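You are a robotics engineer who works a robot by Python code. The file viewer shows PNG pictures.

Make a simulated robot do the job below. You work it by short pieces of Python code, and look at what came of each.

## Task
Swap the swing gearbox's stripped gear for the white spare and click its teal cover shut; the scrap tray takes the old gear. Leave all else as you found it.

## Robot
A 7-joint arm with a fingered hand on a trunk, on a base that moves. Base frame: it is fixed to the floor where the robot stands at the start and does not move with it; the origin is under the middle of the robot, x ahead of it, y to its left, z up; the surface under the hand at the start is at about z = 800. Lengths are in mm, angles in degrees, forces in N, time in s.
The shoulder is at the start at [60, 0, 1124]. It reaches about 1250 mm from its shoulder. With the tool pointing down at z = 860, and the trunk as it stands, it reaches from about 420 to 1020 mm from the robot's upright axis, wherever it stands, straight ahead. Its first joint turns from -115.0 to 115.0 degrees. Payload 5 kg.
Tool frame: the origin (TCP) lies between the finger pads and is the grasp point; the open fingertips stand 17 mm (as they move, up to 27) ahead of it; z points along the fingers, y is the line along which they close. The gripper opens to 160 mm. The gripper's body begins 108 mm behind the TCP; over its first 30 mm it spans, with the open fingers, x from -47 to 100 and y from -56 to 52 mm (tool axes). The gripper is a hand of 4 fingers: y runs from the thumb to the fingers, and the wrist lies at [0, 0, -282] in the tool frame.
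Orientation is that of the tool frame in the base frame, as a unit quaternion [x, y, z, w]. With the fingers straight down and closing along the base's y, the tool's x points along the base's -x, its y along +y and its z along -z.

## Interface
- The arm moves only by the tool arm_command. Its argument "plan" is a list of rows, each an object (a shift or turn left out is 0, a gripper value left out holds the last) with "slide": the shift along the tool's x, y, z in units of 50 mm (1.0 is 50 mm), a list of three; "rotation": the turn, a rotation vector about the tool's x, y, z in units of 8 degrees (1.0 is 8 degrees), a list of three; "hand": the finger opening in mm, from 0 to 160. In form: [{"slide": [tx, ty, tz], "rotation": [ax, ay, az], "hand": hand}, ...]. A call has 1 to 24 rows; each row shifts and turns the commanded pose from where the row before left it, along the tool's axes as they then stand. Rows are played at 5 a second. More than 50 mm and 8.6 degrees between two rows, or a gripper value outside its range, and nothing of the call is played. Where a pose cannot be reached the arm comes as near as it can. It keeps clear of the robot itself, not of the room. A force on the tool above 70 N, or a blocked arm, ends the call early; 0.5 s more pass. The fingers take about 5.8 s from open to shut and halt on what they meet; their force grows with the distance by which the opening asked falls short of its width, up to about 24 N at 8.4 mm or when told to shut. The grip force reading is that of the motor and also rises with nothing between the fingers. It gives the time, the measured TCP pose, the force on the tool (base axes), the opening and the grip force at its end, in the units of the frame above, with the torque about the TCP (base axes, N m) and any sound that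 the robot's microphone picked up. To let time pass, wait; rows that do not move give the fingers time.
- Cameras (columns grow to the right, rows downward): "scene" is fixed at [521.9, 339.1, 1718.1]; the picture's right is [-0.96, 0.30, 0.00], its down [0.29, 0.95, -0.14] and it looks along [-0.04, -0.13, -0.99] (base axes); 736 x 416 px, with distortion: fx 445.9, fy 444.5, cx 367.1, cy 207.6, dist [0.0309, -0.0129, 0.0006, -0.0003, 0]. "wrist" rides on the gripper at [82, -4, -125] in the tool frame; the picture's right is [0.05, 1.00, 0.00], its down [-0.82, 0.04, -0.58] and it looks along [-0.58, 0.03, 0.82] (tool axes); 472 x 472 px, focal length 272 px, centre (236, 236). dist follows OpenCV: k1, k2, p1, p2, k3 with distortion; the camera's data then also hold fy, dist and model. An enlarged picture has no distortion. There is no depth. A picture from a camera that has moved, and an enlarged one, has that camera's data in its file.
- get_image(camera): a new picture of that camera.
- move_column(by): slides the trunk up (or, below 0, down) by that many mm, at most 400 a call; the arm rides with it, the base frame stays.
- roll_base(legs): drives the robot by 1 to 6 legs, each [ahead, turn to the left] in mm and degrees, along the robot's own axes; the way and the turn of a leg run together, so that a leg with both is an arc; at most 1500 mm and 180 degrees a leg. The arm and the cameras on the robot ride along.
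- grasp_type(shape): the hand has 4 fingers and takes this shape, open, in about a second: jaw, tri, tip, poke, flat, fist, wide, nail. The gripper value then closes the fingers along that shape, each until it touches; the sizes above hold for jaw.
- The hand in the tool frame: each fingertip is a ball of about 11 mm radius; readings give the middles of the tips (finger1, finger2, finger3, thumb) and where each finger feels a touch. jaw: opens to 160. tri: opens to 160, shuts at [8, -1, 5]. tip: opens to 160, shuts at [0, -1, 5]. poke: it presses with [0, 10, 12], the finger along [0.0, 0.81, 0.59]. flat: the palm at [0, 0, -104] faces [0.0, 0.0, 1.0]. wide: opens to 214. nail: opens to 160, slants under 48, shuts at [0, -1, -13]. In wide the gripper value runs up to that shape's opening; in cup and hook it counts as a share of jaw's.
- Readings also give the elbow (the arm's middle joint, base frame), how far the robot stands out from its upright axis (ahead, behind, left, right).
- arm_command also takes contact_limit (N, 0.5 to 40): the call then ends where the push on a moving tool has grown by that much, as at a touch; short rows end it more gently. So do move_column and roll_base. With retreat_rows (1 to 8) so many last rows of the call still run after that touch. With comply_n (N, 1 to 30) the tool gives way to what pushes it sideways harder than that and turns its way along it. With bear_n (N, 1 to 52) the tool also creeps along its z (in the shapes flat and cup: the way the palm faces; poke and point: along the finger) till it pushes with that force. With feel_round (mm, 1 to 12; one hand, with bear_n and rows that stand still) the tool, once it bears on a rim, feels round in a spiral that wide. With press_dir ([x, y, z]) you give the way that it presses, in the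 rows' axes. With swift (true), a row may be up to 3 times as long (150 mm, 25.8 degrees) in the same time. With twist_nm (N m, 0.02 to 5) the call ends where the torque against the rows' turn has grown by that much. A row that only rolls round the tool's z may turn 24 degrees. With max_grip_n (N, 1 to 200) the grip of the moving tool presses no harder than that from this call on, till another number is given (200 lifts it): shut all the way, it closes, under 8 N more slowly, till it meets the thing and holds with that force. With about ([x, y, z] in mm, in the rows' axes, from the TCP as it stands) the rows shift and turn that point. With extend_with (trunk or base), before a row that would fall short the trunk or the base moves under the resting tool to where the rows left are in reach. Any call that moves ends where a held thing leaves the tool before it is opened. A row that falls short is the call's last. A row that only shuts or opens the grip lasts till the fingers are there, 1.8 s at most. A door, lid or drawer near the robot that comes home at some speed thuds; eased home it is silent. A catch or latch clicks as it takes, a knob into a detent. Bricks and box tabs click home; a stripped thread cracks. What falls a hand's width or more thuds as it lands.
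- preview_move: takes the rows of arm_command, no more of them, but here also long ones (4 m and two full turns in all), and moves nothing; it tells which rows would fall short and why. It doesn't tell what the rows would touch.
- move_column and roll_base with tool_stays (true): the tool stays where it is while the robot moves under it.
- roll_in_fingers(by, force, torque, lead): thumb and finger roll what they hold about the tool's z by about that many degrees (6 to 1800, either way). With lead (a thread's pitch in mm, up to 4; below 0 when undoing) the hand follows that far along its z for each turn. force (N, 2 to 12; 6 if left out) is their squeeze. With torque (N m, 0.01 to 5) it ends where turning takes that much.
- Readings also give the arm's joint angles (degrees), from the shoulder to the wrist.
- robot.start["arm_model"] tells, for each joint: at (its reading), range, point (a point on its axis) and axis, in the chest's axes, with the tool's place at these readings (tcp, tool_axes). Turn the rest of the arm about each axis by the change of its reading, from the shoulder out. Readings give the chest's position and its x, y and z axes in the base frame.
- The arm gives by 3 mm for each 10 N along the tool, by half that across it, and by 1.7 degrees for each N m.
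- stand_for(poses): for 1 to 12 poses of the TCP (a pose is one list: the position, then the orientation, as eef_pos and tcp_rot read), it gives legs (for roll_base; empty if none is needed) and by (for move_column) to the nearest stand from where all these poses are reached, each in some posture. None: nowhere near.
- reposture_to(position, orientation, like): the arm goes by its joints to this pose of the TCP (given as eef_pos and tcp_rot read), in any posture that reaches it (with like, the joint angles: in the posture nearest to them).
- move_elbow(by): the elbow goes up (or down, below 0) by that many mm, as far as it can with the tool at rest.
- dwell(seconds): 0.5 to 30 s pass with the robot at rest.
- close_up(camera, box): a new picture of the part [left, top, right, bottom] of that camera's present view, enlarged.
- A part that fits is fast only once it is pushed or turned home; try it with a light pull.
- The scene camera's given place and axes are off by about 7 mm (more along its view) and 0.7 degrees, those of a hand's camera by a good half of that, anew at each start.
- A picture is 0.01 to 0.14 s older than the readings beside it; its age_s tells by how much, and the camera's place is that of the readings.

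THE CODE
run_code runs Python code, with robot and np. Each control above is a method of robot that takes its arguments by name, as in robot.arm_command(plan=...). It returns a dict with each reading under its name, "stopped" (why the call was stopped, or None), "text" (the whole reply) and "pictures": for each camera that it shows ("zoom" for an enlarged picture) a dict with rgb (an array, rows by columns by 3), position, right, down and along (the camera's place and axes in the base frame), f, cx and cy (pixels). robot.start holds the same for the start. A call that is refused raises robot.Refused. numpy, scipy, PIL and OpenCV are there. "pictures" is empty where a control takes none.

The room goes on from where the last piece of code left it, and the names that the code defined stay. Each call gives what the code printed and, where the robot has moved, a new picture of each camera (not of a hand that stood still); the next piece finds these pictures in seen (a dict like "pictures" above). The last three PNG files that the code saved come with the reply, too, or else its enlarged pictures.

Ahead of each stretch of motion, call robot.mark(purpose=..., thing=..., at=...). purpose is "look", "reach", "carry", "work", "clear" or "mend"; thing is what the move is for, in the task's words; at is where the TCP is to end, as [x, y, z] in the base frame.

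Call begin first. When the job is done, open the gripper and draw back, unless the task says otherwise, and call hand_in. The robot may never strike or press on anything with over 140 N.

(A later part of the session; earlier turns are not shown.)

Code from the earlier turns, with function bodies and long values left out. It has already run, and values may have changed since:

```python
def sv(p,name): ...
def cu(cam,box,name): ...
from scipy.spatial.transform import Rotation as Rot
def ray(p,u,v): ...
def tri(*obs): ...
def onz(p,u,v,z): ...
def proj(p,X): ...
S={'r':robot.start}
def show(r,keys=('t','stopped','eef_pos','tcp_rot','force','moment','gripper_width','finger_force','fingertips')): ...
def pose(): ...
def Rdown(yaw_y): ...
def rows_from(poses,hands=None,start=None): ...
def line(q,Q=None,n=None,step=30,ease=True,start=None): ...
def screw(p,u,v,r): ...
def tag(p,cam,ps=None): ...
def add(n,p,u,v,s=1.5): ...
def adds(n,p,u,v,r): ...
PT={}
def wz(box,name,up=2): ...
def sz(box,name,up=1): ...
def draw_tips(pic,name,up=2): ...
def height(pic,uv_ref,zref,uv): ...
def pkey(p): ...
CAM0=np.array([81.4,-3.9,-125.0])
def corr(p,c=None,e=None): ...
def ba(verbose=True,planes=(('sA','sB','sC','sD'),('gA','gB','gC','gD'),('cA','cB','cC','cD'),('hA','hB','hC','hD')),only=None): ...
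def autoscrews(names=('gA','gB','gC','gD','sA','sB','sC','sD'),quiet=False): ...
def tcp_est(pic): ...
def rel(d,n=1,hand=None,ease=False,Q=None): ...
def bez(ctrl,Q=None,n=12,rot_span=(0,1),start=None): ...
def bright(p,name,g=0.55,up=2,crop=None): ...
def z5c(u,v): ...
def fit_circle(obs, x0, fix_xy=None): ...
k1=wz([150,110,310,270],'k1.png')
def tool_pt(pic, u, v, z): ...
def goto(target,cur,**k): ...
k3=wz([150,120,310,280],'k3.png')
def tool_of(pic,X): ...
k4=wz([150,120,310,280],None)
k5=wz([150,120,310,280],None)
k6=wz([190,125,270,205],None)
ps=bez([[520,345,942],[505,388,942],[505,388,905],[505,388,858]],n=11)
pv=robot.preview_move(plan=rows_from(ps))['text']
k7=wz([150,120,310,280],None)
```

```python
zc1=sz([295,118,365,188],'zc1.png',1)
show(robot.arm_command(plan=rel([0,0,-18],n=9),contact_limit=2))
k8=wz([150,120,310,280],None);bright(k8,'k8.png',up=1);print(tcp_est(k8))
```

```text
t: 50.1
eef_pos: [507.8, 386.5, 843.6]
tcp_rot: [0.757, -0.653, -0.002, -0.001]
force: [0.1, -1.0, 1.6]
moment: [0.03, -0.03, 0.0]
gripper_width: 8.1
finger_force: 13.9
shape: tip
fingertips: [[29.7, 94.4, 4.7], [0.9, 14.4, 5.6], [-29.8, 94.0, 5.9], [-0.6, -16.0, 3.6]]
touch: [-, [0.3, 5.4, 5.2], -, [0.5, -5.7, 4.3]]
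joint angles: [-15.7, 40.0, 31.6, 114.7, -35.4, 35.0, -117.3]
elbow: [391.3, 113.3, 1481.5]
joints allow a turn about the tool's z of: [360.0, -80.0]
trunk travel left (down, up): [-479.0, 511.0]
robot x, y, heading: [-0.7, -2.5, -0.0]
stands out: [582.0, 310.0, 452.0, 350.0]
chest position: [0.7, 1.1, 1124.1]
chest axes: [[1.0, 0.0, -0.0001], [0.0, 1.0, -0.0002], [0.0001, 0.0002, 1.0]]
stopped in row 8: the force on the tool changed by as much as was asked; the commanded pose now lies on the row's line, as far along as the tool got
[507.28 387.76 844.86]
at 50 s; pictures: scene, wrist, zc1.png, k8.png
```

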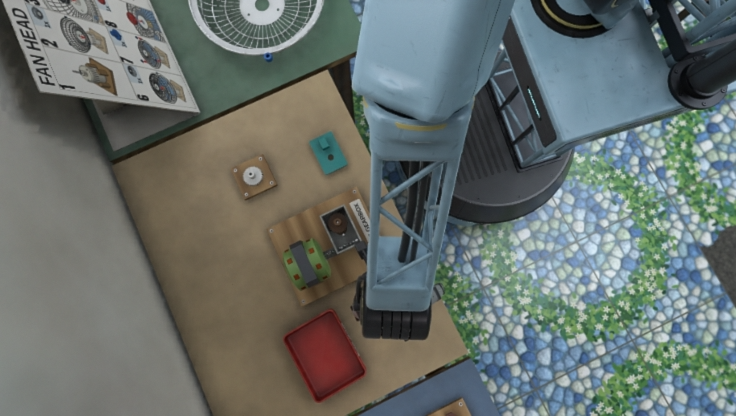

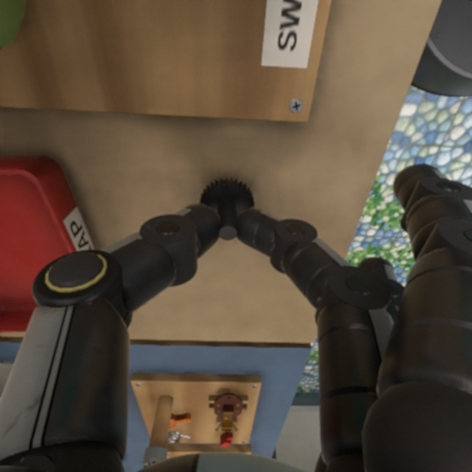

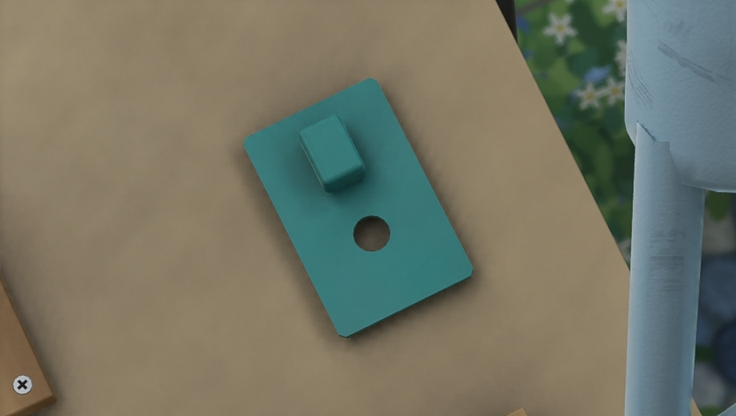

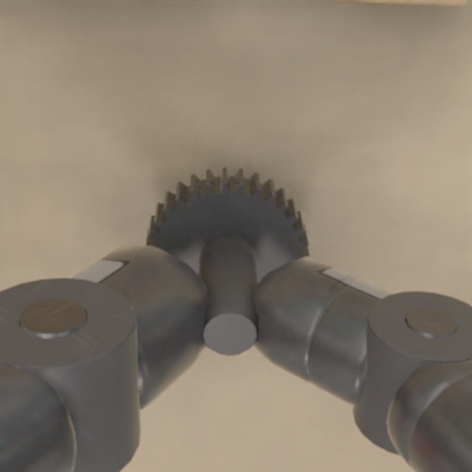

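```python
WHEEL_PARK=tcp_est(k8).copy()
robot.mark(purpose='clear',thing='dark worm wheel',at=[508,385,900])
show(robot.arm_command(plan=[{'hand':23}]+rel([0,0,55],n=6,hand=[26,30,35,40,45,45],ease=True)))
k9=wz([180,120,280,220],None);bright(k9,'k9.png',up=1)
robot.mark(purpose='reach',thing='stripped gear',at=[554.4,228.7,875])
show(robot.grasp_type(shape='nail'))
```

```text
t: 52.9
eef_pos: [505.4, 387.5, 899.6]
tcp_rot: [0.757, -0.653, -0.002, -0.001]
force: [0.2, 0.1, -0.5]
moment: [0.01, 0.02, 0.02]
gripper_width: 45.1
finger_force: 0.0
shape: tip
fingertips: [[30.4, 122.6, -13.0], [0.8, 32.5, 6.1], [-29.5, 121.7, -12.6], [-0.2, -34.3, 4.4]]
joint angles: [-12.4, 35.4, 35.8, 114.4, -31.5, 40.0, -120.4]
elbow: [365.5, 91.4, 1508.5]
joints allow a turn about the tool's z of: [360.0, -80.0]
trunk travel left (down, up): [-479.0, 511.0]
robot x, y, heading: [-0.7, -2.5, -0.0]
stands out: [593.0, 310.0, 453.0, 350.0]
chest position: [0.8, 1.3, 1124.1]
chest axes: [[1.0, 0.0, -0.0002], [0.0, 1.0, -0.0003], [0.0002, 0.0003, 1.0]]
t: 53.8
eef_pos: [505.4, 387.5, 899.4]
tcp_rot: [0.757, -0.653, -0.002, -0.001]
force: [0.1, -0.2, 0.6]
moment: [0.01, -0.03, -0.01]
gripper_width: 159.3
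finger_force: 0.0
shape: nail
fingertips: [[30.4, 122.6, -13.0], [-0.2, 89.3, 7.3], [-29.5, 121.7, -12.6], [0.1, -88.5, 5.8]]
joint angles: [-12.4, 35.4, 35.8, 114.4, -31.5, 40.0, -120.5]
elbow: [366.4, 94.0, 1512.4]
trunk travel left (down, up): [-479.0, 511.0]
robot x, y, heading: [-0.7, -2.5, -0.0]
stands out: [612.0, 310.0, 453.0, 350.0]
chest position: [0.7, 1.1, 1124.1]
chest axes: [[1.0, 0.0, -0.0001], [0.0, 1.0, -0.0002], [0.0001, 0.0002, 1.0]]
at 54 s; pictures: scene, wrist, k9.png
```

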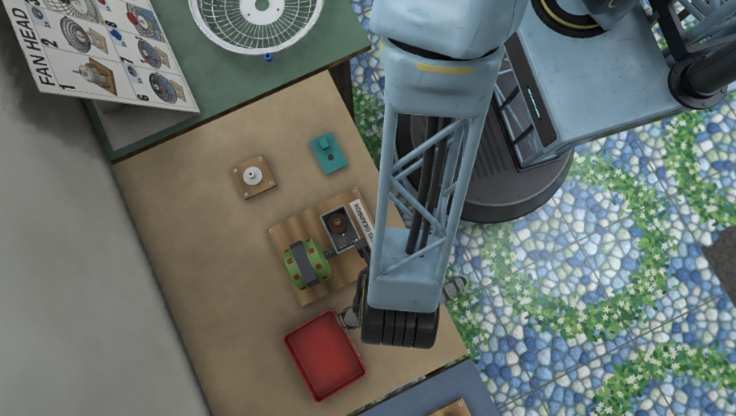

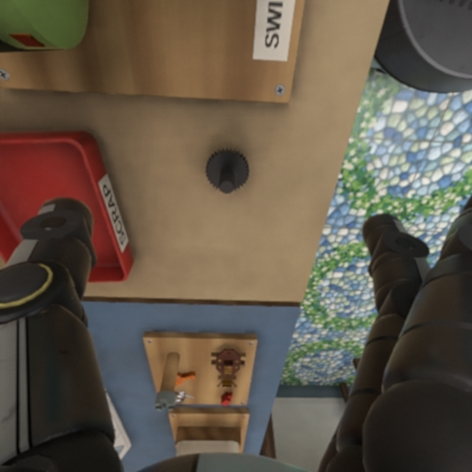

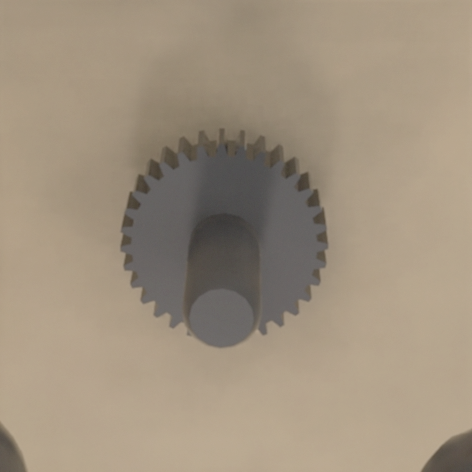

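```python
autoscrews(('gD',))
k10=wz([185,130,265,210],None)
ps=bez([[506,388,975],[535,300,975],[554.4,228.7,975],[554.4,228.7,915]],Rdown(236),n=22,rot_span=(0.1,0.95))
print(np.array([p for p,_ in ps])[::2])
rows=rows_from(ps,np.linspace(150,24,22))
pv=robot.preview_move(plan=rows)['text'];print(pv);assert pv.startswith('every row'),pv
print(robot.preview_move(plan=rows_from(line([554.4,228.7,860],Rdown(245),n=12,ease=False)))['text'])
show(robot.arm_command(plan=rows+[{'hand':24}]))
n1=wz([130,130,330,330],None);bright(n1,'n1.png');print(tcp_est(n1))
```

```text
gD [  8.9 -14.6] 32.5 True
[[505.41 387.5  900.78]
 [505.77 386.72 911.02]
 [507.7  381.34 928.62]
 [512.78 366.12 947.27]
 [520.65 341.61 960.22]
 [529.7  312.58 966.09]
 [538.68 282.95 965.44]
 [546.57 256.22 957.99]
 [552.   237.3  943.3 ]
 [554.09 229.84 926.59]
 [554.4  228.71 916.38]]
every row is in reach
fingertips at the last pose, as now bent (base frame): [[511.0, 110.0, 930.0], [505.0, 155.0, 909.0], [462.0, 145.0, 928.0], [604.0, 301.0, 910.0]]
every row is in reach
fingertips at the last pose, as now bent (base frame): [[530.0, 104.0, 875.0], [517.0, 148.0, 855.0], [476.0, 131.0, 874.0], [592.0, 308.0, 855.0]]
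t: 58.9
eef_pos: [555.3, 229.0, 915.9]
tcp_rot: [0.955, -0.296, -0.001, 0.001]
force: [-0.1, 0.9, -0.2]
moment: [-0.01, 0.0, 0.02]
gripper_width: 25.1
finger_force: 0.1
shape: nail
fingertips: [[29.9, 120.0, -10.8], [0.0, 21.8, -11.9], [-30.0, 119.7, -10.6], [0.2, -26.2, -14.5]]
joint angles: [23.2, 42.4, 61.4, 120.7, -51.3, 49.3, -165.8]
elbow: [397.7, -104.7, 1477.2]
joints allow a turn about the tool's z of: [360.0, -20.0]
trunk travel left (down, up): [-479.0, 511.0]
robot x, y, heading: [-0.7, -2.5, -0.0]
stands out: [652.0, 310.0, 350.0, 350.0]
chest position: [-0.9, -0.9, 1124.6]
chest axes: [[1.0, 0.0, -0.0001], [0.0, 1.0, -0.0001], [0.0001, 0.0001, 1.0]]
[555.15 228.76 916.62]
at 59 s; pictures: scene, wrist, n1.png
```

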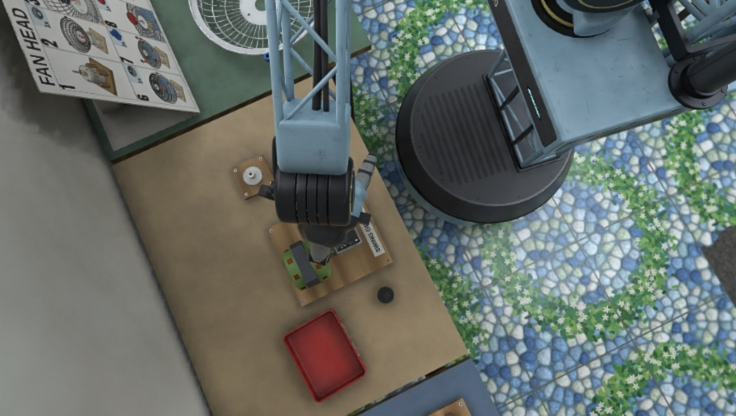

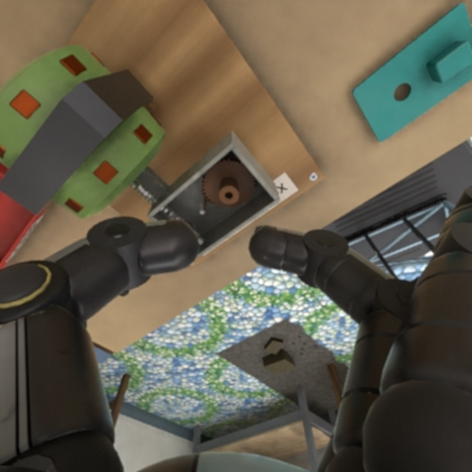

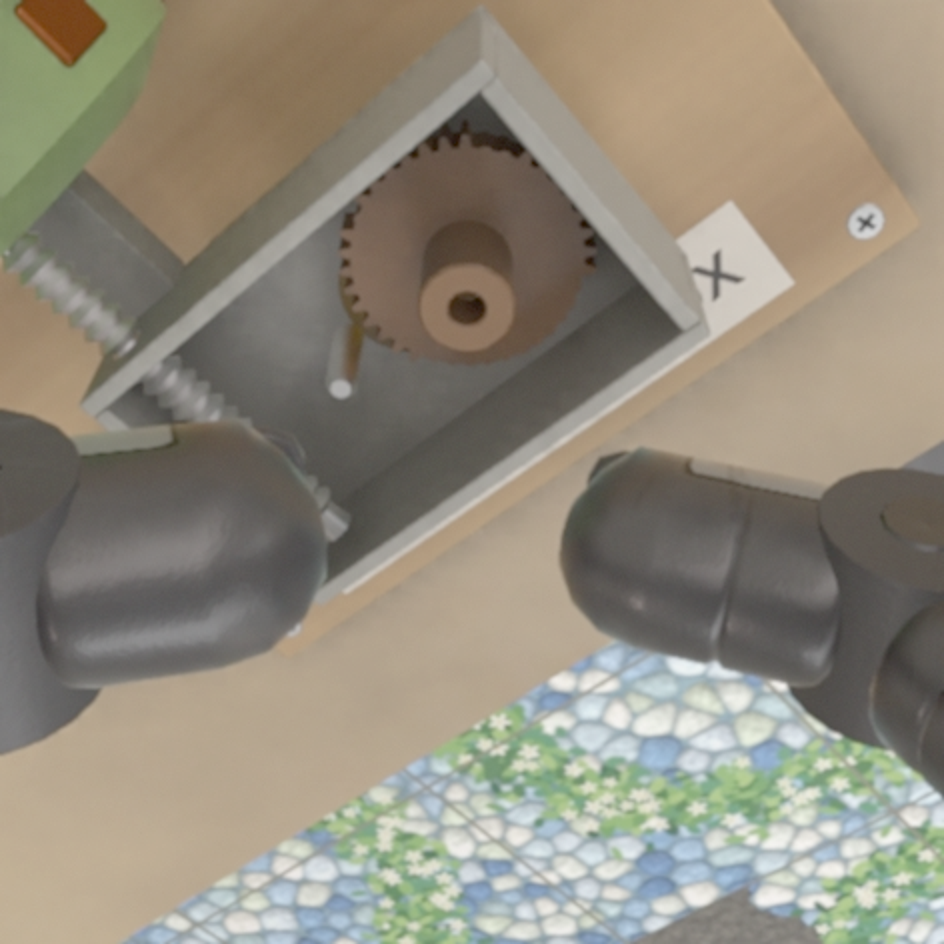

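```python
n2=wz([85,190,205,310],None);bright(n2,'n2.png',0.5)
n3=wz([240,190,360,310],None);bright(n3,'n3.png',0.5)
n4=wz([170,195,280,305],None);bright(n4,'n4.png',0.5)
autoscrews(('gA',));add('old',n1,467/2,307/2,0.8)
def tool_x(pic,u,v,x):
    c=corr(pic,e=np.zeros(6));o,d=ray(c,u,v);R=pic['pose'][1]
    o=R.inv().apply(o-pic['position'])+CAM0;d=R.inv().apply(d);return o+d*(x-o[0])/d[0]
full=tag(robot.get_image(camera='wrist')['pictures']['wrist'],'wrist',pose())
for x in (10,12,14,16):
    print(x,'thumb nail',tool_x(full,116,229,x),'tip',tool_x(full,156,227,x),'| finger nail',tool_x(full,325,240,x),'tip',tool_x(full,309,230,x))
print(tool_x(n1,200/2,548/2,0),tool_x(n1,658/2,550/2,0))
```

```text
gA [2.8 0.4] 23.3 True
10 thumb nail [ 10.   -52.33 -16.32] tip [ 10.   -34.25 -13.52] | finger nail [ 10.    46.62 -19.81] tip [ 10.    40.83 -11.7 ]
12 thumb nail [ 12.   -50.92 -19.21] tip [ 12.   -33.33 -16.49] | finger nail [ 12.    45.35 -22.61] tip [ 12.    39.72 -14.71]
14 thumb nail [ 14.   -49.51 -22.1 ] tip [ 14.   -32.41 -19.45] | finger nail [ 14.    44.09 -25.4 ] tip [ 14.    38.61 -17.73]
16 thumb nail [ 16.   -48.1  -24.99] tip [ 16.   -31.49 -22.42] | finger nail [ 16.    42.83 -28.2 ] tip [ 16.    37.51 -20.74]
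[  0.   -26.99 -15.26] [  0.    22.02 -13.13]
at 59 s; pictures: n2.png, n3.png, n4.png
```

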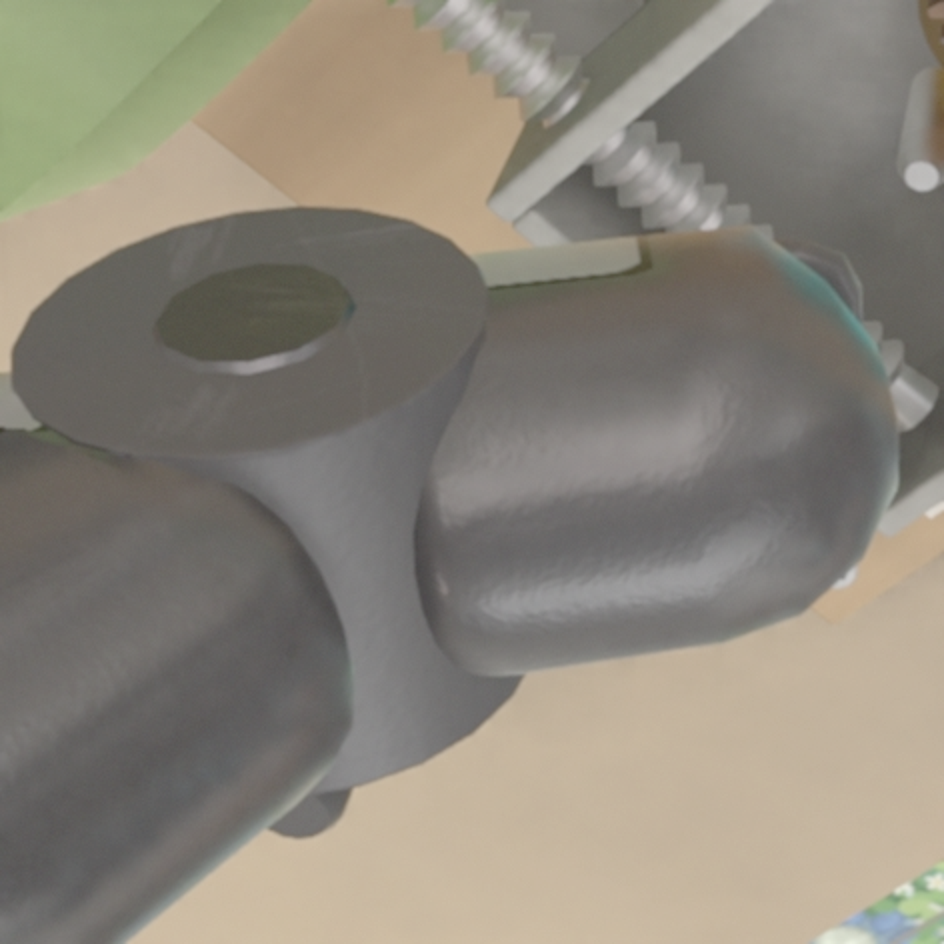

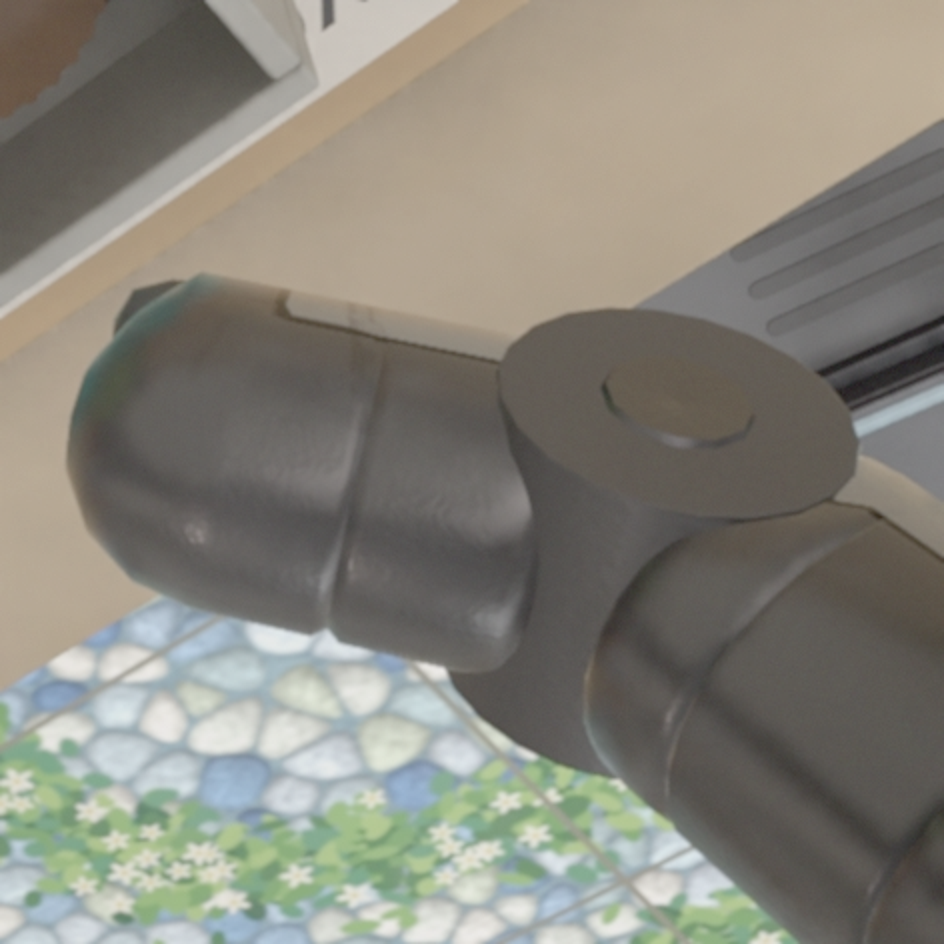

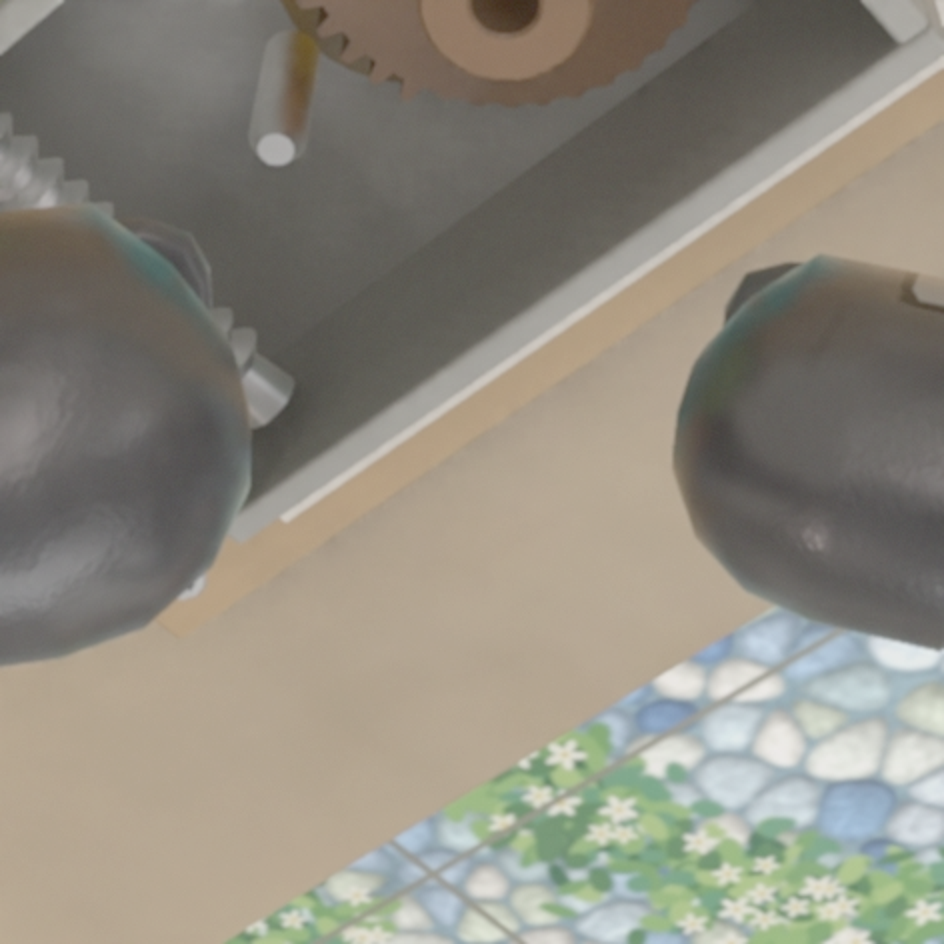

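```python
add('old',n4,505/2,4/2,1.5);add('pin2',n4,275/2,149/2,1);add('pin2',k6,454/2,629/2,1.5);add('pin2',n2,921/2,175/2,1)
add('hA',n1,710/2,330/2,1.5);add('hC',n2,486/2,205/2,1.5)
ba(only=('old','knob','pin2','hA','hB','hC','hD','hub'))
for uv in [(727,318),(735,295),(748,273),(795,263)]:print('f',tool_pt(n4,uv[0]/2,uv[1]/2,-1))
for uv in [(213,305),(210,265),(192,232),(160,221)]:print('t',tool_pt(n4,uv[0]/2,uv[1]/2,-2.5))
print('DIP',tool_x(n2,251/2,332/2,13),tool_x(n3,678/2,414/2,10.3))
print('ball',tool_x(n4,22/2,437/2,0),tool_x(n4,855/2,440/2,0))
def segdist(P,A,B):
    d=B-A;t=np.clip((P-A)@d/(d@d),0,1);return np.linalg.norm(P-A-np.outer(t,d),axis=1).min()
s=np.linspace(0,1,150)[:,None]
RIM=np.vstack([a+(b-a)*s for a,b in [(np.array([-23,-22,1.]),np.array([23,-22,1.])),(np.array([-23,-22,1.]),np.array([-23,52,1.])),(np.array([23,-22,1.]),np.array([23,52,1.])),(np.array([-23,52,1.]),np.array([23,52,1.]))]])
def depth(theta,alpha,extra=2,dz=1.8):
    # s axis: thumb -> finger ; points (s, up)
    F=dict(n=(7+extra,0),c=(13.4+extra,11.2),d=(13.4+extra+24.8,11.2+8.5));T=dict(n=(-7-extra,dz),c=(-17.1-extra,dz+12),d=(-17.1-extra-23.6,dz+12+7.2))
    a=np.radians(alpha);th=np.radians(theta);e=np.array([-np.sin(th),-np.cos(th),0])
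    def W(q,h):return e*(q[0]*np.cos(a)-q[1]*np.sin(a))+np.array([0,0,q[0]*np.sin(a)+q[1]*np.cos(a)+h])
    for h in np.arange(3,-9,-0.1):
        f=segdist(RIM,W(F['c'],h),W(F['d'],h))<10.7;t=segdist(RIM,W(T['c'],h),W(T['d'],h))<13
        if f or t:break
    return round(-W(F['n'],h)[2],1),round(-W(T['n'],h)[2],1),'F' if f else 'T'
for th in (42,35,30,25,20):print(th,[(al,)+tuple(map(str,depth(th,al))) for al in (-3,0,3,6,9)])
```

```text
cost 30.851443317373743 96
{'wrist': array([ 3.89, -2.9 , -0.03, -0.03,  0.23,  0.43]), 'scene': array([-5.93,  2.09, 15.11,  0.33, -0.14,  0.21])} [0.5  0.51 0.86 0.08 0.13 0.12 2.33 2.69 2.09 0.18 0.16 0.15]
tips [ 7.27  1.15 -3.42 -0.76]
[array([ 0.21,  0.44,  0.  , -0.03, -0.02, -0.01]), array([ 1.39,  0.  ,  0.1 ,  0.02, -0.03,  0.05]), array([-0.48,  0.14, -0.08, -0.01,  0.04, -0.05]), array([ 0.4 ,  0.61,  0.13, -0.03, -0.05, -0.  ]), array([-0.31, -0.3 , -0.16,  0.02,  0.03, -0.03]), array([-0.52, -0.07,  0.08, -0.01, -0.01,  0.06]), array([ 0.53,  0.13,  0.35, -0.03, -0.02,  0.01]), array([ 0.02, -0.2 , -0.13,  0.05,  0.05, -0.03]), array([-1.02, -0.34, -0.26,  0.01,  0.04,  0.03]), array([-0.01, -0.14,  0.1 ,  0.  , -0.01,  0.01]), array([-0.01, -0.17, -0.09,  0.  , -0.01, -0.01])]
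hA [532.25 199.85 873.94] [0.37 0.42 1.  ] [[-0.2, -0.1], [-0.3, 0.2], [0.1, 0.1], [1.1, 1.6]]
hB [583.4  207.43 873.96] [0.36 0.41 1.  ] [[0.4, 0.4], [-0.7, 0.4], [0.5, -0.4]]
hC [571.9  286.16 874.19] [0.43 0.5  1.01] [[-0.4, 0.2], [0.9, -1.0], [-0.9, -0.3]]
hD [520.55 278.95 874.01] [0.44 0.54 1.01] [[0.2, -0.1], [-0.2, 0.1]]
hub [691.92  79.83 835.95] [0.61 0.58 1.7 ] [[-0.2, 0.2], [0.1, -0.2], [-0.1, -0.1]]
knob [550.63 254.02 896.32] [0.39 0.48 1.05] [[0.6, 1.5], [0.5, 0.5], [-0.4, 0.2], [-0.6, 0.3], [0.4, -0.5], [0.5, -1.1]]
old [554.28 228.17 873.11] [0.36 0.41 1.  ] [[-0.5, -0.1], [-0.2, -0.2], [0.0, 0.7], [0.0, 0.4], [0.2, -0.4], [0.1, 0.4], [0.6, -1.1]]
pin2 [550.49 254.06 867.18] [0.45 0.54 1.25] [[0.1, -0.2], [-0.0, 0.1], [-0.1, 0.2]]
f [ 0.41 15.35 -1.  ]
f [ 2.2 15.7 -1. ]
f [ 3.9  16.37 -1.  ]
f [ 4.77 19.24 -1.  ]
t [  1.06 -17.09  -2.5 ]
t [  4.05 -17.16  -2.5 ]
t [  6.42 -18.17  -2.5 ]
t [  7.13 -20.08  -2.5 ]
DIP [ 13.   -48.77 -23.36] [ 10.3   46.56 -22.14]
ball [  0.   -26.76 -15.23] [  0.    22.29 -12.85]
42 [(-3, '2.4', '-0.4', 'F'), (0, '3.2', '1.4', 'T'), (3, '1.1', '0.3', 'T'), (6, '-1.0', '-0.9', 'T'), (9, '-3.1', '-2.1', 'T')]
35 [(-3, '1.7', '-1.1', 'F'), (0, '2.6', '0.8', 'F'), (3, '2.2', '1.4', 'T'), (6, '-0.0', '0.1', 'T'), (9, '-2.4', '-1.4', 'T')]
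30 [(-3, '1.4', '-1.4', 'F'), (0, '2.2', '0.4', 'F'), (3, '3.0', '2.2', 'F'), (6, '0.9', '1.0', 'T'), (9, '-1.7', '-0.7', 'T')]
25 [(-3, '1.1', '-1.7', 'F'), (0, '1.9', '0.1', 'F'), (3, '2.6', '1.8', 'F'), (6, '2.2', '2.3', 'T'), (9, '-0.7', '0.3', 'T')]
20 [(-3, '0.9', '-1.9', 'F'), (0, '1.6', '-0.2', 'F'), (3, '2.4', '1.6', 'F'), (6, '3.3', '3.4', 'F'), (9, '1.1', '2.1', 'T')]
at 59 s; pictures: none, as the robot has not moved
```

```python
def Rlean(yaw,alpha):
    R=Rdown(yaw);Q=R*Rot.from_rotvec([np.radians(-alpha),0,0])
    assert alpha==0 or np.sign(Q.apply([0,1,0])[2])==np.sign(alpha);return Q
NAIL=np.array([-0.5,-0.9,-1.7])
QG=Rlean(255,5.5)
tgt=np.array([554.3,228.2,881])-QG.apply(NAIL)
rows=goto(tgt,tcp_est(n1),n=7,ease=True,Q=QG,hand=[22,20,18,16,13,13,13])
pv=robot.preview_move(plan=rows+[{'slide':[0,0,0.25]}])['text'];print(pv);assert pv.startswith('every row'),pv
show(robot.arm_command(plan=rows,contact_limit=4))
n5=wz([160,170,290,300],None);bright(n5,'n5.png');print(tcp_est(n5),tgt)
```

```text
every row is in reach
fingertips at the last pose, as now bent (base frame): [[553.0, 103.0, 889.0], [549.0, 206.0, 880.0], [495.0, 119.0, 889.0], [561.0, 252.0, 878.0]]
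t: 61.0
eef_pos: [554.9, 227.8, 878.4]
tcp_rot: [0.99, -0.13, -0.005, 0.047]
force: [-0.2, 0.8, -0.3]
moment: [0.03, -0.02, -0.02]
gripper_width: 13.6
finger_force: 0.1
shape: nail
fingertips: [[30.8, 123.1, -13.0], [-0.3, 16.2, -11.9], [-29.6, 125.4, -15.5], [0.1, -20.4, -13.9]]
joint angles: [25.4, 59.0, 71.7, 119.1, -68.0, 66.5, -172.3]
elbow: [470.8, -148.6, 1370.0]
joints allow a turn about the tool's z of: [360.0, 0.0]
trunk travel left (down, up): [-479.0, 511.0]
robot x, y, heading: [-0.7, -2.5, -0.0]
stands out: [665.0, 310.0, 350.0, 350.0]
chest position: [0.2, -0.8, 1123.6]
chest axes: [[1.0, 0.0, -0.0002], [0.0, 1.0, -0.0001], [0.0002, 0.0001, 1.0]]
[553.59 227.78 879.54] [554.51 227.05 879.39]
at 61 s; pictures: scene, wrist, n5.png
```

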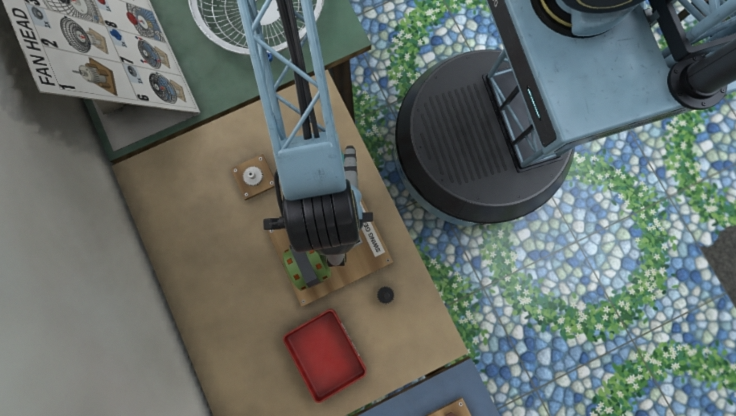

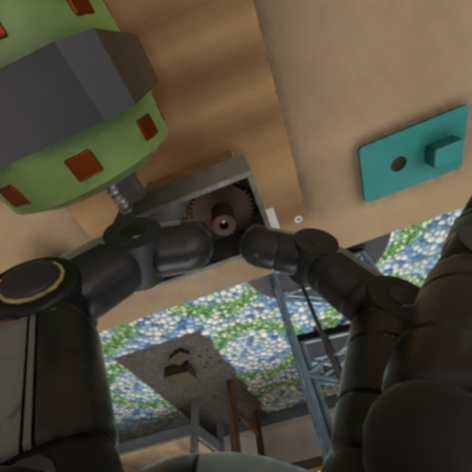

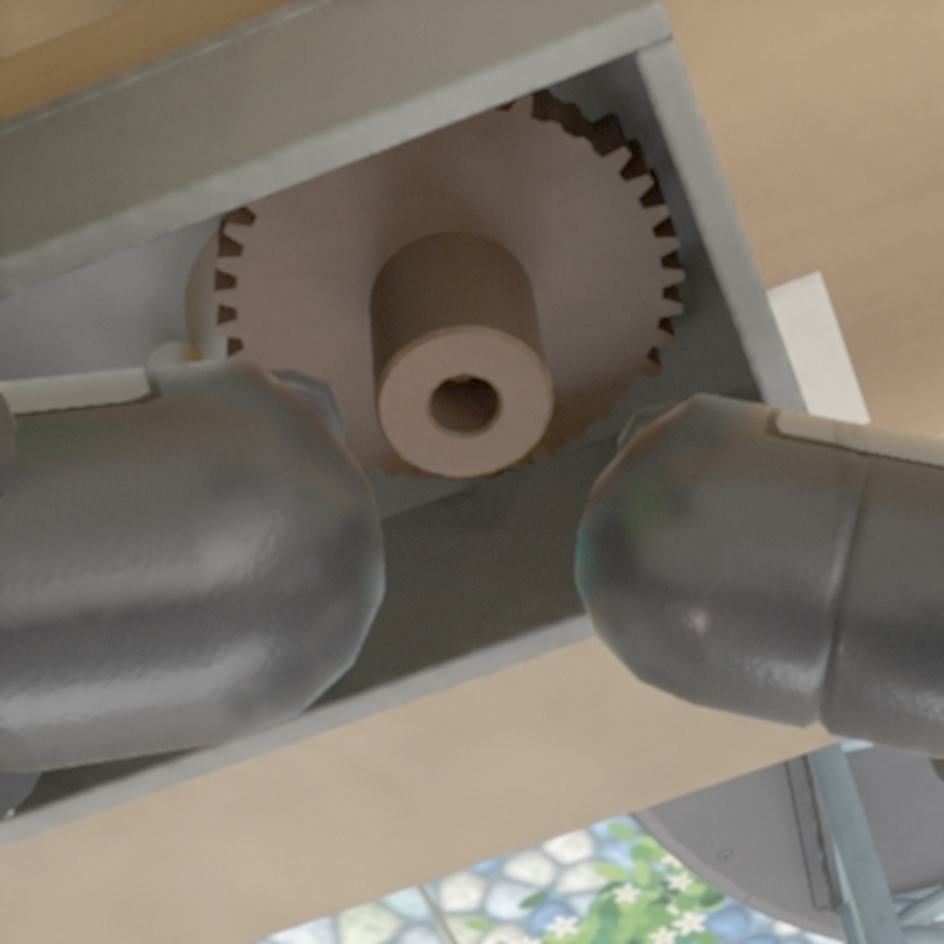

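```python
autoscrews(('gA',));add('old',n5,465/2,405.5/2,0.7)
ba(only=('old','pin2','hA','hB'))
p=tcp_est(n5);R=pose()[1]
print('tcp',p,'nail mid',p+R.apply(NAIL),'hub',PT['old'],onz(corr(n5),465/2,405.5/2,PT['old'][2]))
print('dia',np.linalg.norm(onz(corr(n5),377/2,403/2,PT['old'][2])-onz(corr(n5),554/2,403/2,PT['old'][2])))
print(tool_pt(n5,619/2,445/2,-1),tool_pt(n5,343/2,432/2,-2.5))
```

```text
gA [-2.5  3. ] 23.9 True
cost 32.31568553778821 98
{'wrist': array([ 4.18, -2.99, -0.09, -0.06,  0.2 ,  0.38]), 'scene': array([-5.38,  1.46, 15.06,  0.29, -0.17,  0.18])} [0.46 0.5  0.79 0.07 0.12 0.12 2.29 2.62 2.08 0.17 0.16 0.15]
tips [ 5.21  1.25 -5.7  -0.16]
[array([ 0.16,  0.45,  0.01, -0.03, -0.02, -0.  ]), array([ 1.49,  0.07,  0.12,  0.02, -0.04,  0.05]), array([-0.5 ,  0.09, -0.06, -0.  ,  0.04, -0.06]), array([ 0.37,  0.64,  0.16, -0.03, -0.05, -0.01]), array([-0.34, -0.27, -0.13,  0.02,  0.03, -0.04]), array([-0.54, -0.02,  0.11, -0.01, -0.01,  0.05]), array([ 0.52,  0.15,  0.36, -0.03, -0.02,  0.01]), array([ 0.03, -0.16, -0.13,  0.05,  0.05, -0.02]), array([-1.04, -0.32, -0.24,  0.01,  0.04,  0.03]), array([-0.12, -0.05,  0.16, -0.  , -0.01, -0.  ]), array([ 0.28, -0.29, -0.24, -0.01,  0.01,  0.02]), array([-0.06, -0.17, -0.07,  0.01, -0.01, -0.01])]
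hA [532.1  199.77 874.05] [0.34 0.36 0.91] [[-0.2, -0.1], [-0.4, 0.3], [0.1, 0.1], [1.1, 1.7]]
hB [583.24 207.38 874.1 ] [0.33 0.35 0.92] [[0.4, 0.3], [-0.6, 0.4], [0.4, -0.4]]
old [554.08 228.1  873.28] [0.32 0.33 0.91] [[-0.5, -0.2], [-0.1, 0.1], [0.1, 0.8], [0.1, 0.5], [0.2, -0.3], [0.2, 0.6], [0.6, -0.8], [0.1, -0.5]]
pin2 [550.3  254.   867.28] [0.42 0.49 1.19] [[0.1, -0.2], [-0.0, 0.1], [-0.1, 0.2]]
tcp [553.86 227.49 879.29] nail mid [553.65 228.64 880.9 ] hub [554.08 228.1  873.28] [553.99 228.12 873.28]
dia 13.847432605158016
[ 1.42 10.46 -1.  ] [  2.75 -10.06  -2.5 ]
at 61 s; pictures: 152_zoom.png
```

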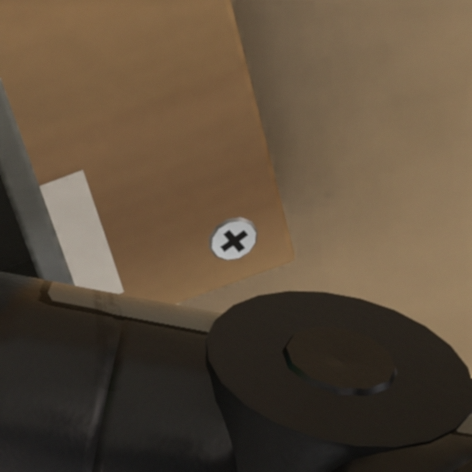

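```python
NAIL=np.array([-0.5,0.2,-1.7])
show(robot.arm_command(plan=rel([0.6,0.6,-11],n=7,hand=9.8),contact_limit=2))
n6=wz([160,170,290,300],None);bright(n6,'n6.png');p=tcp_est(n6);R=pose()[1]
print('tcp',p,'nail mid',p+R.apply(NAIL),2*proj(corr(n6),PT['old']),2*proj(corr(n6),PT['old']-[0,0,3]))
```

```text
t: 63.2
eef_pos: [555.5, 227.9, 868.6]
tcp_rot: [0.99, -0.13, -0.004, 0.047]
force: [-0.8, 0.0, 1.0]
moment: [0.06, -0.02, -0.02]
gripper_width: 9.9
finger_force: 0.1
shape: nail
fingertips: [[29.1, 121.8, -13.2], [0.5, 15.4, -12.0], [-29.6, 125.4, -15.5], [0.1, -17.8, -13.4]]
touch: [-, -, -, [5.7, -44.5, -7.9]]
joint angles: [24.8, 59.5, 70.7, 119.1, -68.9, 65.7, -171.8]
elbow: [474.1, -145.7, 1367.0]
joints allow a turn about the tool's z of: [360.0, 0.0]
trunk travel left (down, up): [-479.0, 511.0]
robot x, y, heading: [-0.7, -2.5, -0.0]
stands out: [665.0, 310.0, 350.0, 350.0]
chest position: [0.1, -0.8, 1123.7]
chest axes: [[1.0, 0.0, -0.0001], [0.0, 1.0, -0.0001], [0.0001, 0.0001, 1.0]]
stopped in row 7: the force on the tool changed by as much as was asked; the commanded pose now lies on the row's line, as far along as the tool got
tcp [555.23 228.44 869.77] nail mid [554.73 228.53 871.48] [496.34 480.22] [493.22 457.42]
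at 63 s; pictures: scene, wrist, n6.png
```

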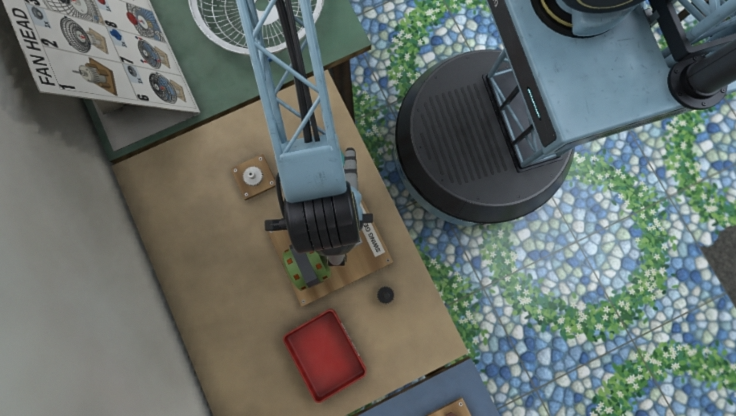

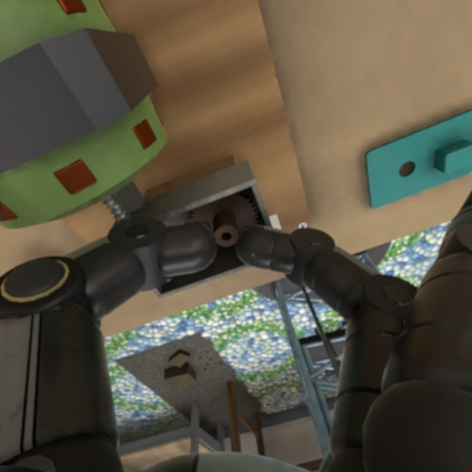

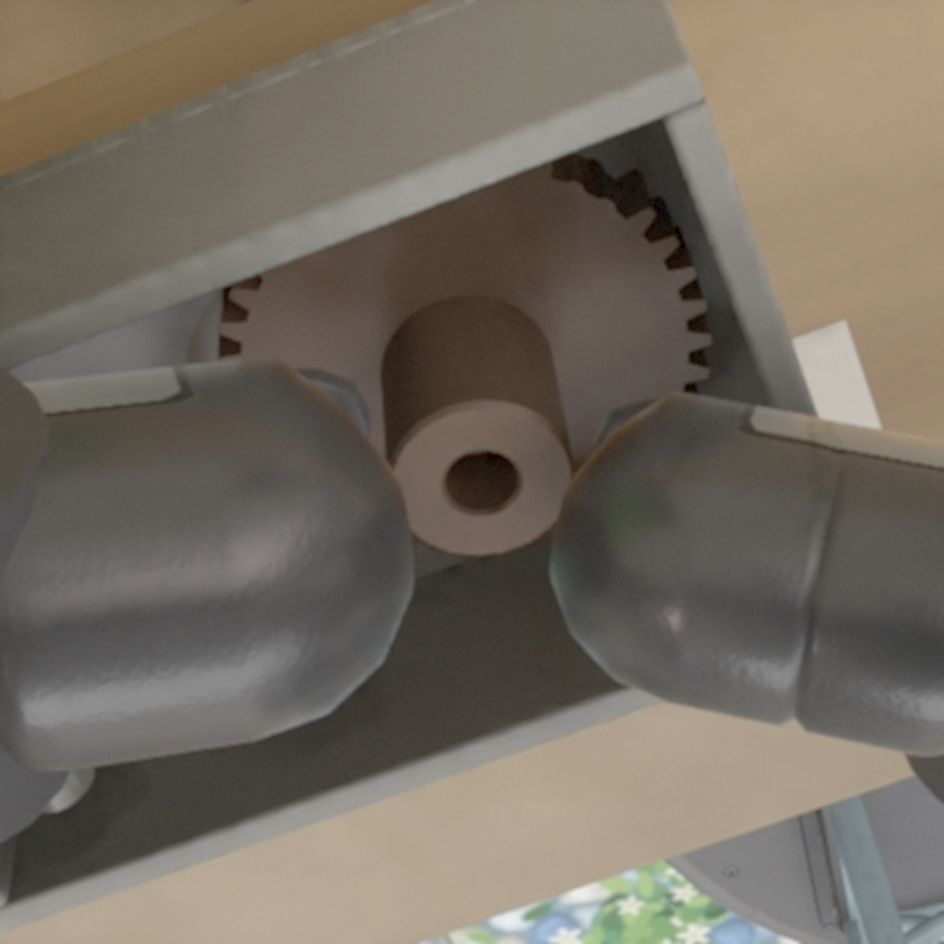

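```python
Q=pose()[1]*Rot.from_rotvec([np.radians(1.6),0,0])
show(robot.arm_command(plan=rel([-0.4,0.2,-1.0],n=2,Q=Q),contact_limit=2))
n7=wz([160,170,290,300],None);bright(n7,'n7.png');print(tcp_est(n7)+pose()[1].apply(NAIL))
show(robot.arm_command(plan=[{'hand':0}],max_grip_n=7))
n8=wz([160,170,290,300],None);bright(n8,'n8.png');print(tcp_est(n8)+pose()[1].apply(NAIL))
```

```text
t: 64.1
eef_pos: [554.7, 227.5, 867.7]
tcp_rot: [0.991, -0.127, -0.002, 0.037]
force: [0.2, 0.7, -0.4]
moment: [0.0, 0.02, 0.03]
gripper_width: 9.9
finger_force: 0.0
shape: nail
fingertips: [[29.1, 121.8, -13.2], [0.5, 15.4, -12.0], [-29.6, 125.4, -15.5], [0.1, -17.8, -13.4]]
joint angles: [25.6, 59.6, 71.0, 119.8, -69.6, 64.5, -171.9]
elbow: [471.3, -153.8, 1365.3]
joints allow a turn about the tool's z of: [360.0, 0.0]
trunk travel left (down, up): [-479.0, 511.0]
robot x, y, heading: [-0.7, -2.5, -0.0]
stands out: [664.0, 310.0, 350.0, 350.0]
chest position: [0.1, -0.9, 1123.7]
chest axes: [[1.0, 0.0, -0.0001], [0.0, 1.0, 0.0], [0.0001, 0.0, 1.0]]
[554.46 227.   870.3 ]
t: 65.2
eef_pos: [554.8, 227.5, 867.8]
tcp_rot: [0.991, -0.128, -0.003, 0.037]
force: [0.0, 0.0, 1.2]
mean force: [0.05, 0.29, 0.51]
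moment: [0.01, -0.03, 0.01]
gripper_width: 4.6
finger_force: 7.4
shape: nail
fingertips: [[30.4, 112.4, -3.7], [0.4, 12.8, -11.3], [-29.8, 111.7, -4.3], [-0.5, -14.5, -14.4]]
touch: [-, [-0.3, 6.4, -2.3], -, [0.5, -6.7, -2.1]]
joint angles: [25.6, 59.6, 71.0, 119.8, -69.5, 64.5, -171.9]
elbow: [471.3, -153.8, 1365.3]
joints allow a turn about the tool's z of: [360.0, 0.0]
trunk travel left (down, up): [-479.0, 511.0]
robot x, y, heading: [-0.7, -2.5, -0.0]
stands out: [664.0, 310.0, 350.0, 350.0]
chest position: [0.1, -0.8, 1123.7]
chest axes: [[1.0, 0.0, -0.0001], [0.0, 1.0, -0.0001], [0.0001, 0.0001, 1.0]]
[554.34 227.2  870.45]
at 65 s; pictures: scene, wrist, n7.png, n8.png
```

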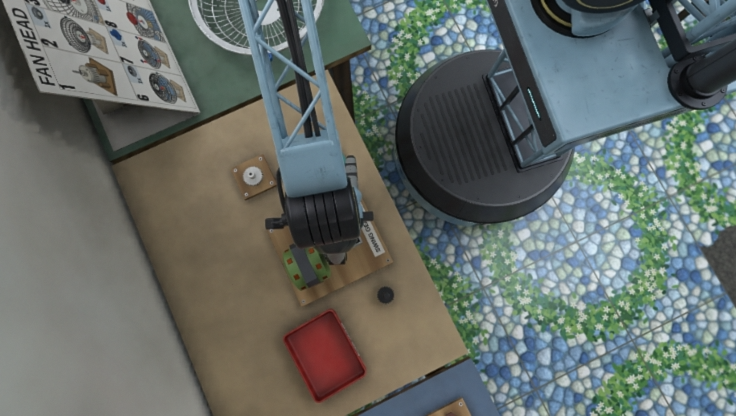

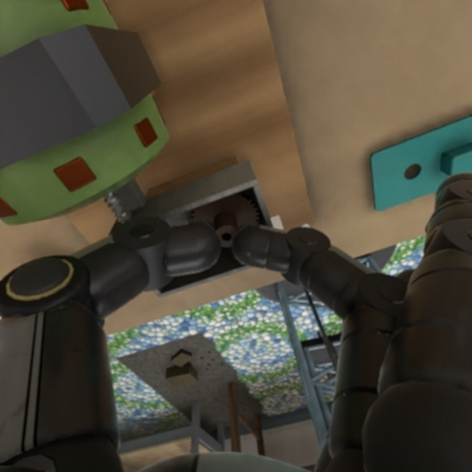

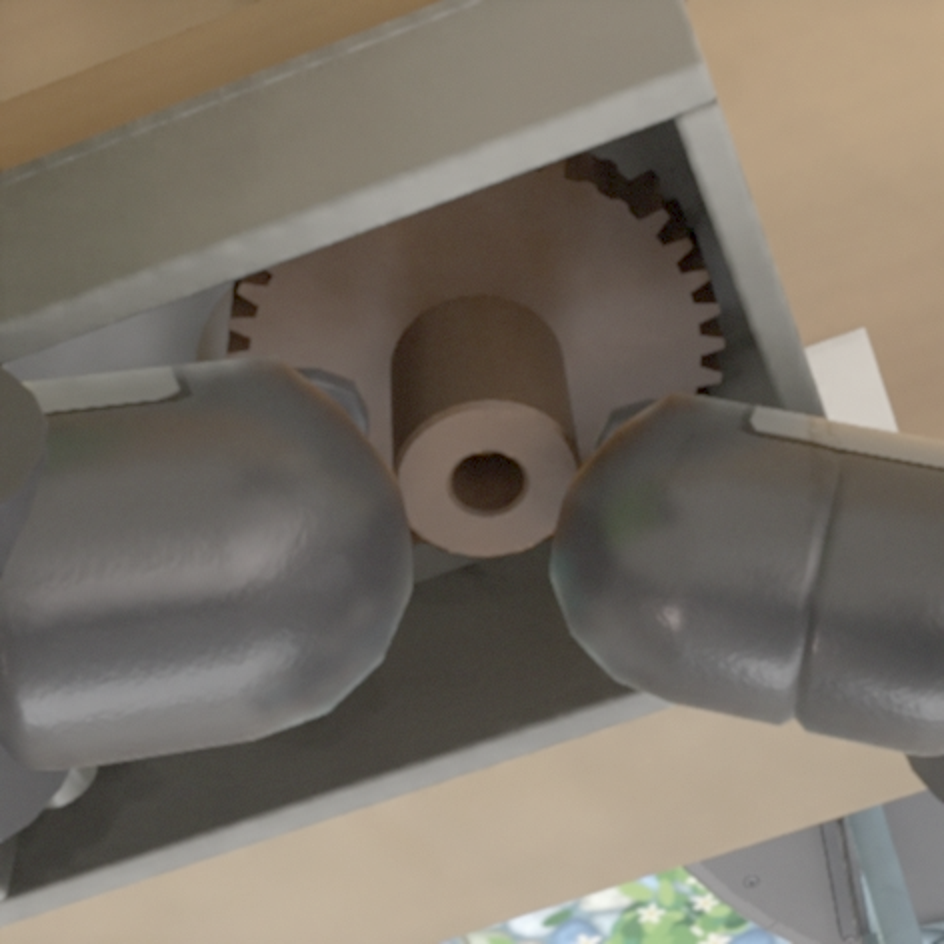

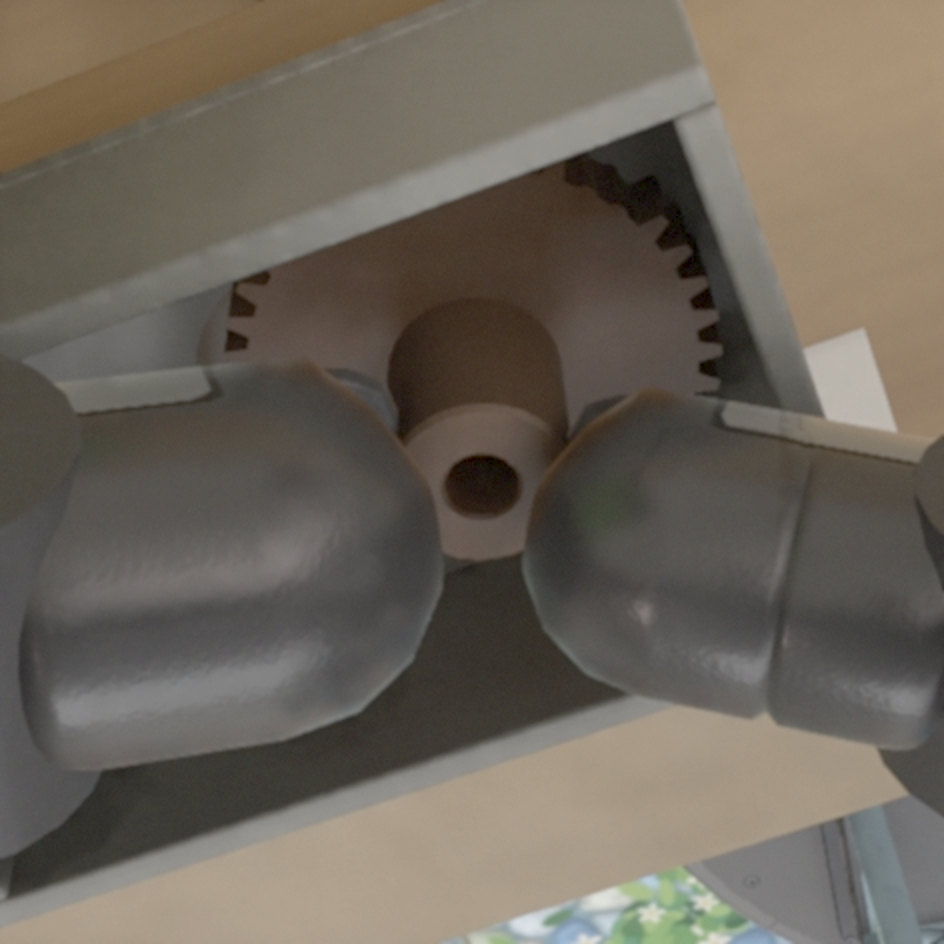

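```python
GEAR_HOME=(tcp_est(n8).copy(),pose()[1])
robot.mark(purpose='carry',thing='stripped gear',at=[555,227,905])
show(robot.arm_command(plan=rel([0.2,0.1,13],n=5,ease=True),contact_limit=4))
n9=wz([160,170,290,300],None);bright(n9,'n9.png');print(tcp_est(n9)+pose()[1].apply(NAIL))
```

```text
t: 66.6
eef_pos: [555.3, 229.1, 880.7]
tcp_rot: [0.991, -0.128, -0.003, 0.037]
force: [0.5, -0.1, -0.5]
moment: [0.01, 0.02, 0.0]
gripper_width: 4.0
finger_force: 7.4
shape: nail
fingertips: [[30.4, 95.8, 3.8], [0.4, 12.8, -11.3], [-29.4, 101.8, 1.6], [-0.5, -14.8, -13.6]]
touch: [-, [-1.0, 6.1, -2.5], -, [0.9, -6.5, -0.9]]
joint angles: [26.2, 59.1, 72.4, 119.6, -68.5, 65.5, -172.5]
elbow: [469.9, -156.0, 1372.8]
joints allow a turn about the tool's z of: [360.0, 0.0]
trunk travel left (down, up): [-479.0, 511.0]
robot x, y, heading: [-0.7, -2.5, -0.0]
stands out: [664.0, 310.0, 350.0, 350.0]
chest position: [0.1, -0.7, 1123.5]
chest axes: [[1.0, 0.0, -0.0001], [0.0, 1.0, -0.0002], [0.0001, 0.0002, 1.0]]
[553.04 230.1  882.45]
at 67 s; pictures: scene, wrist, n9.png
```

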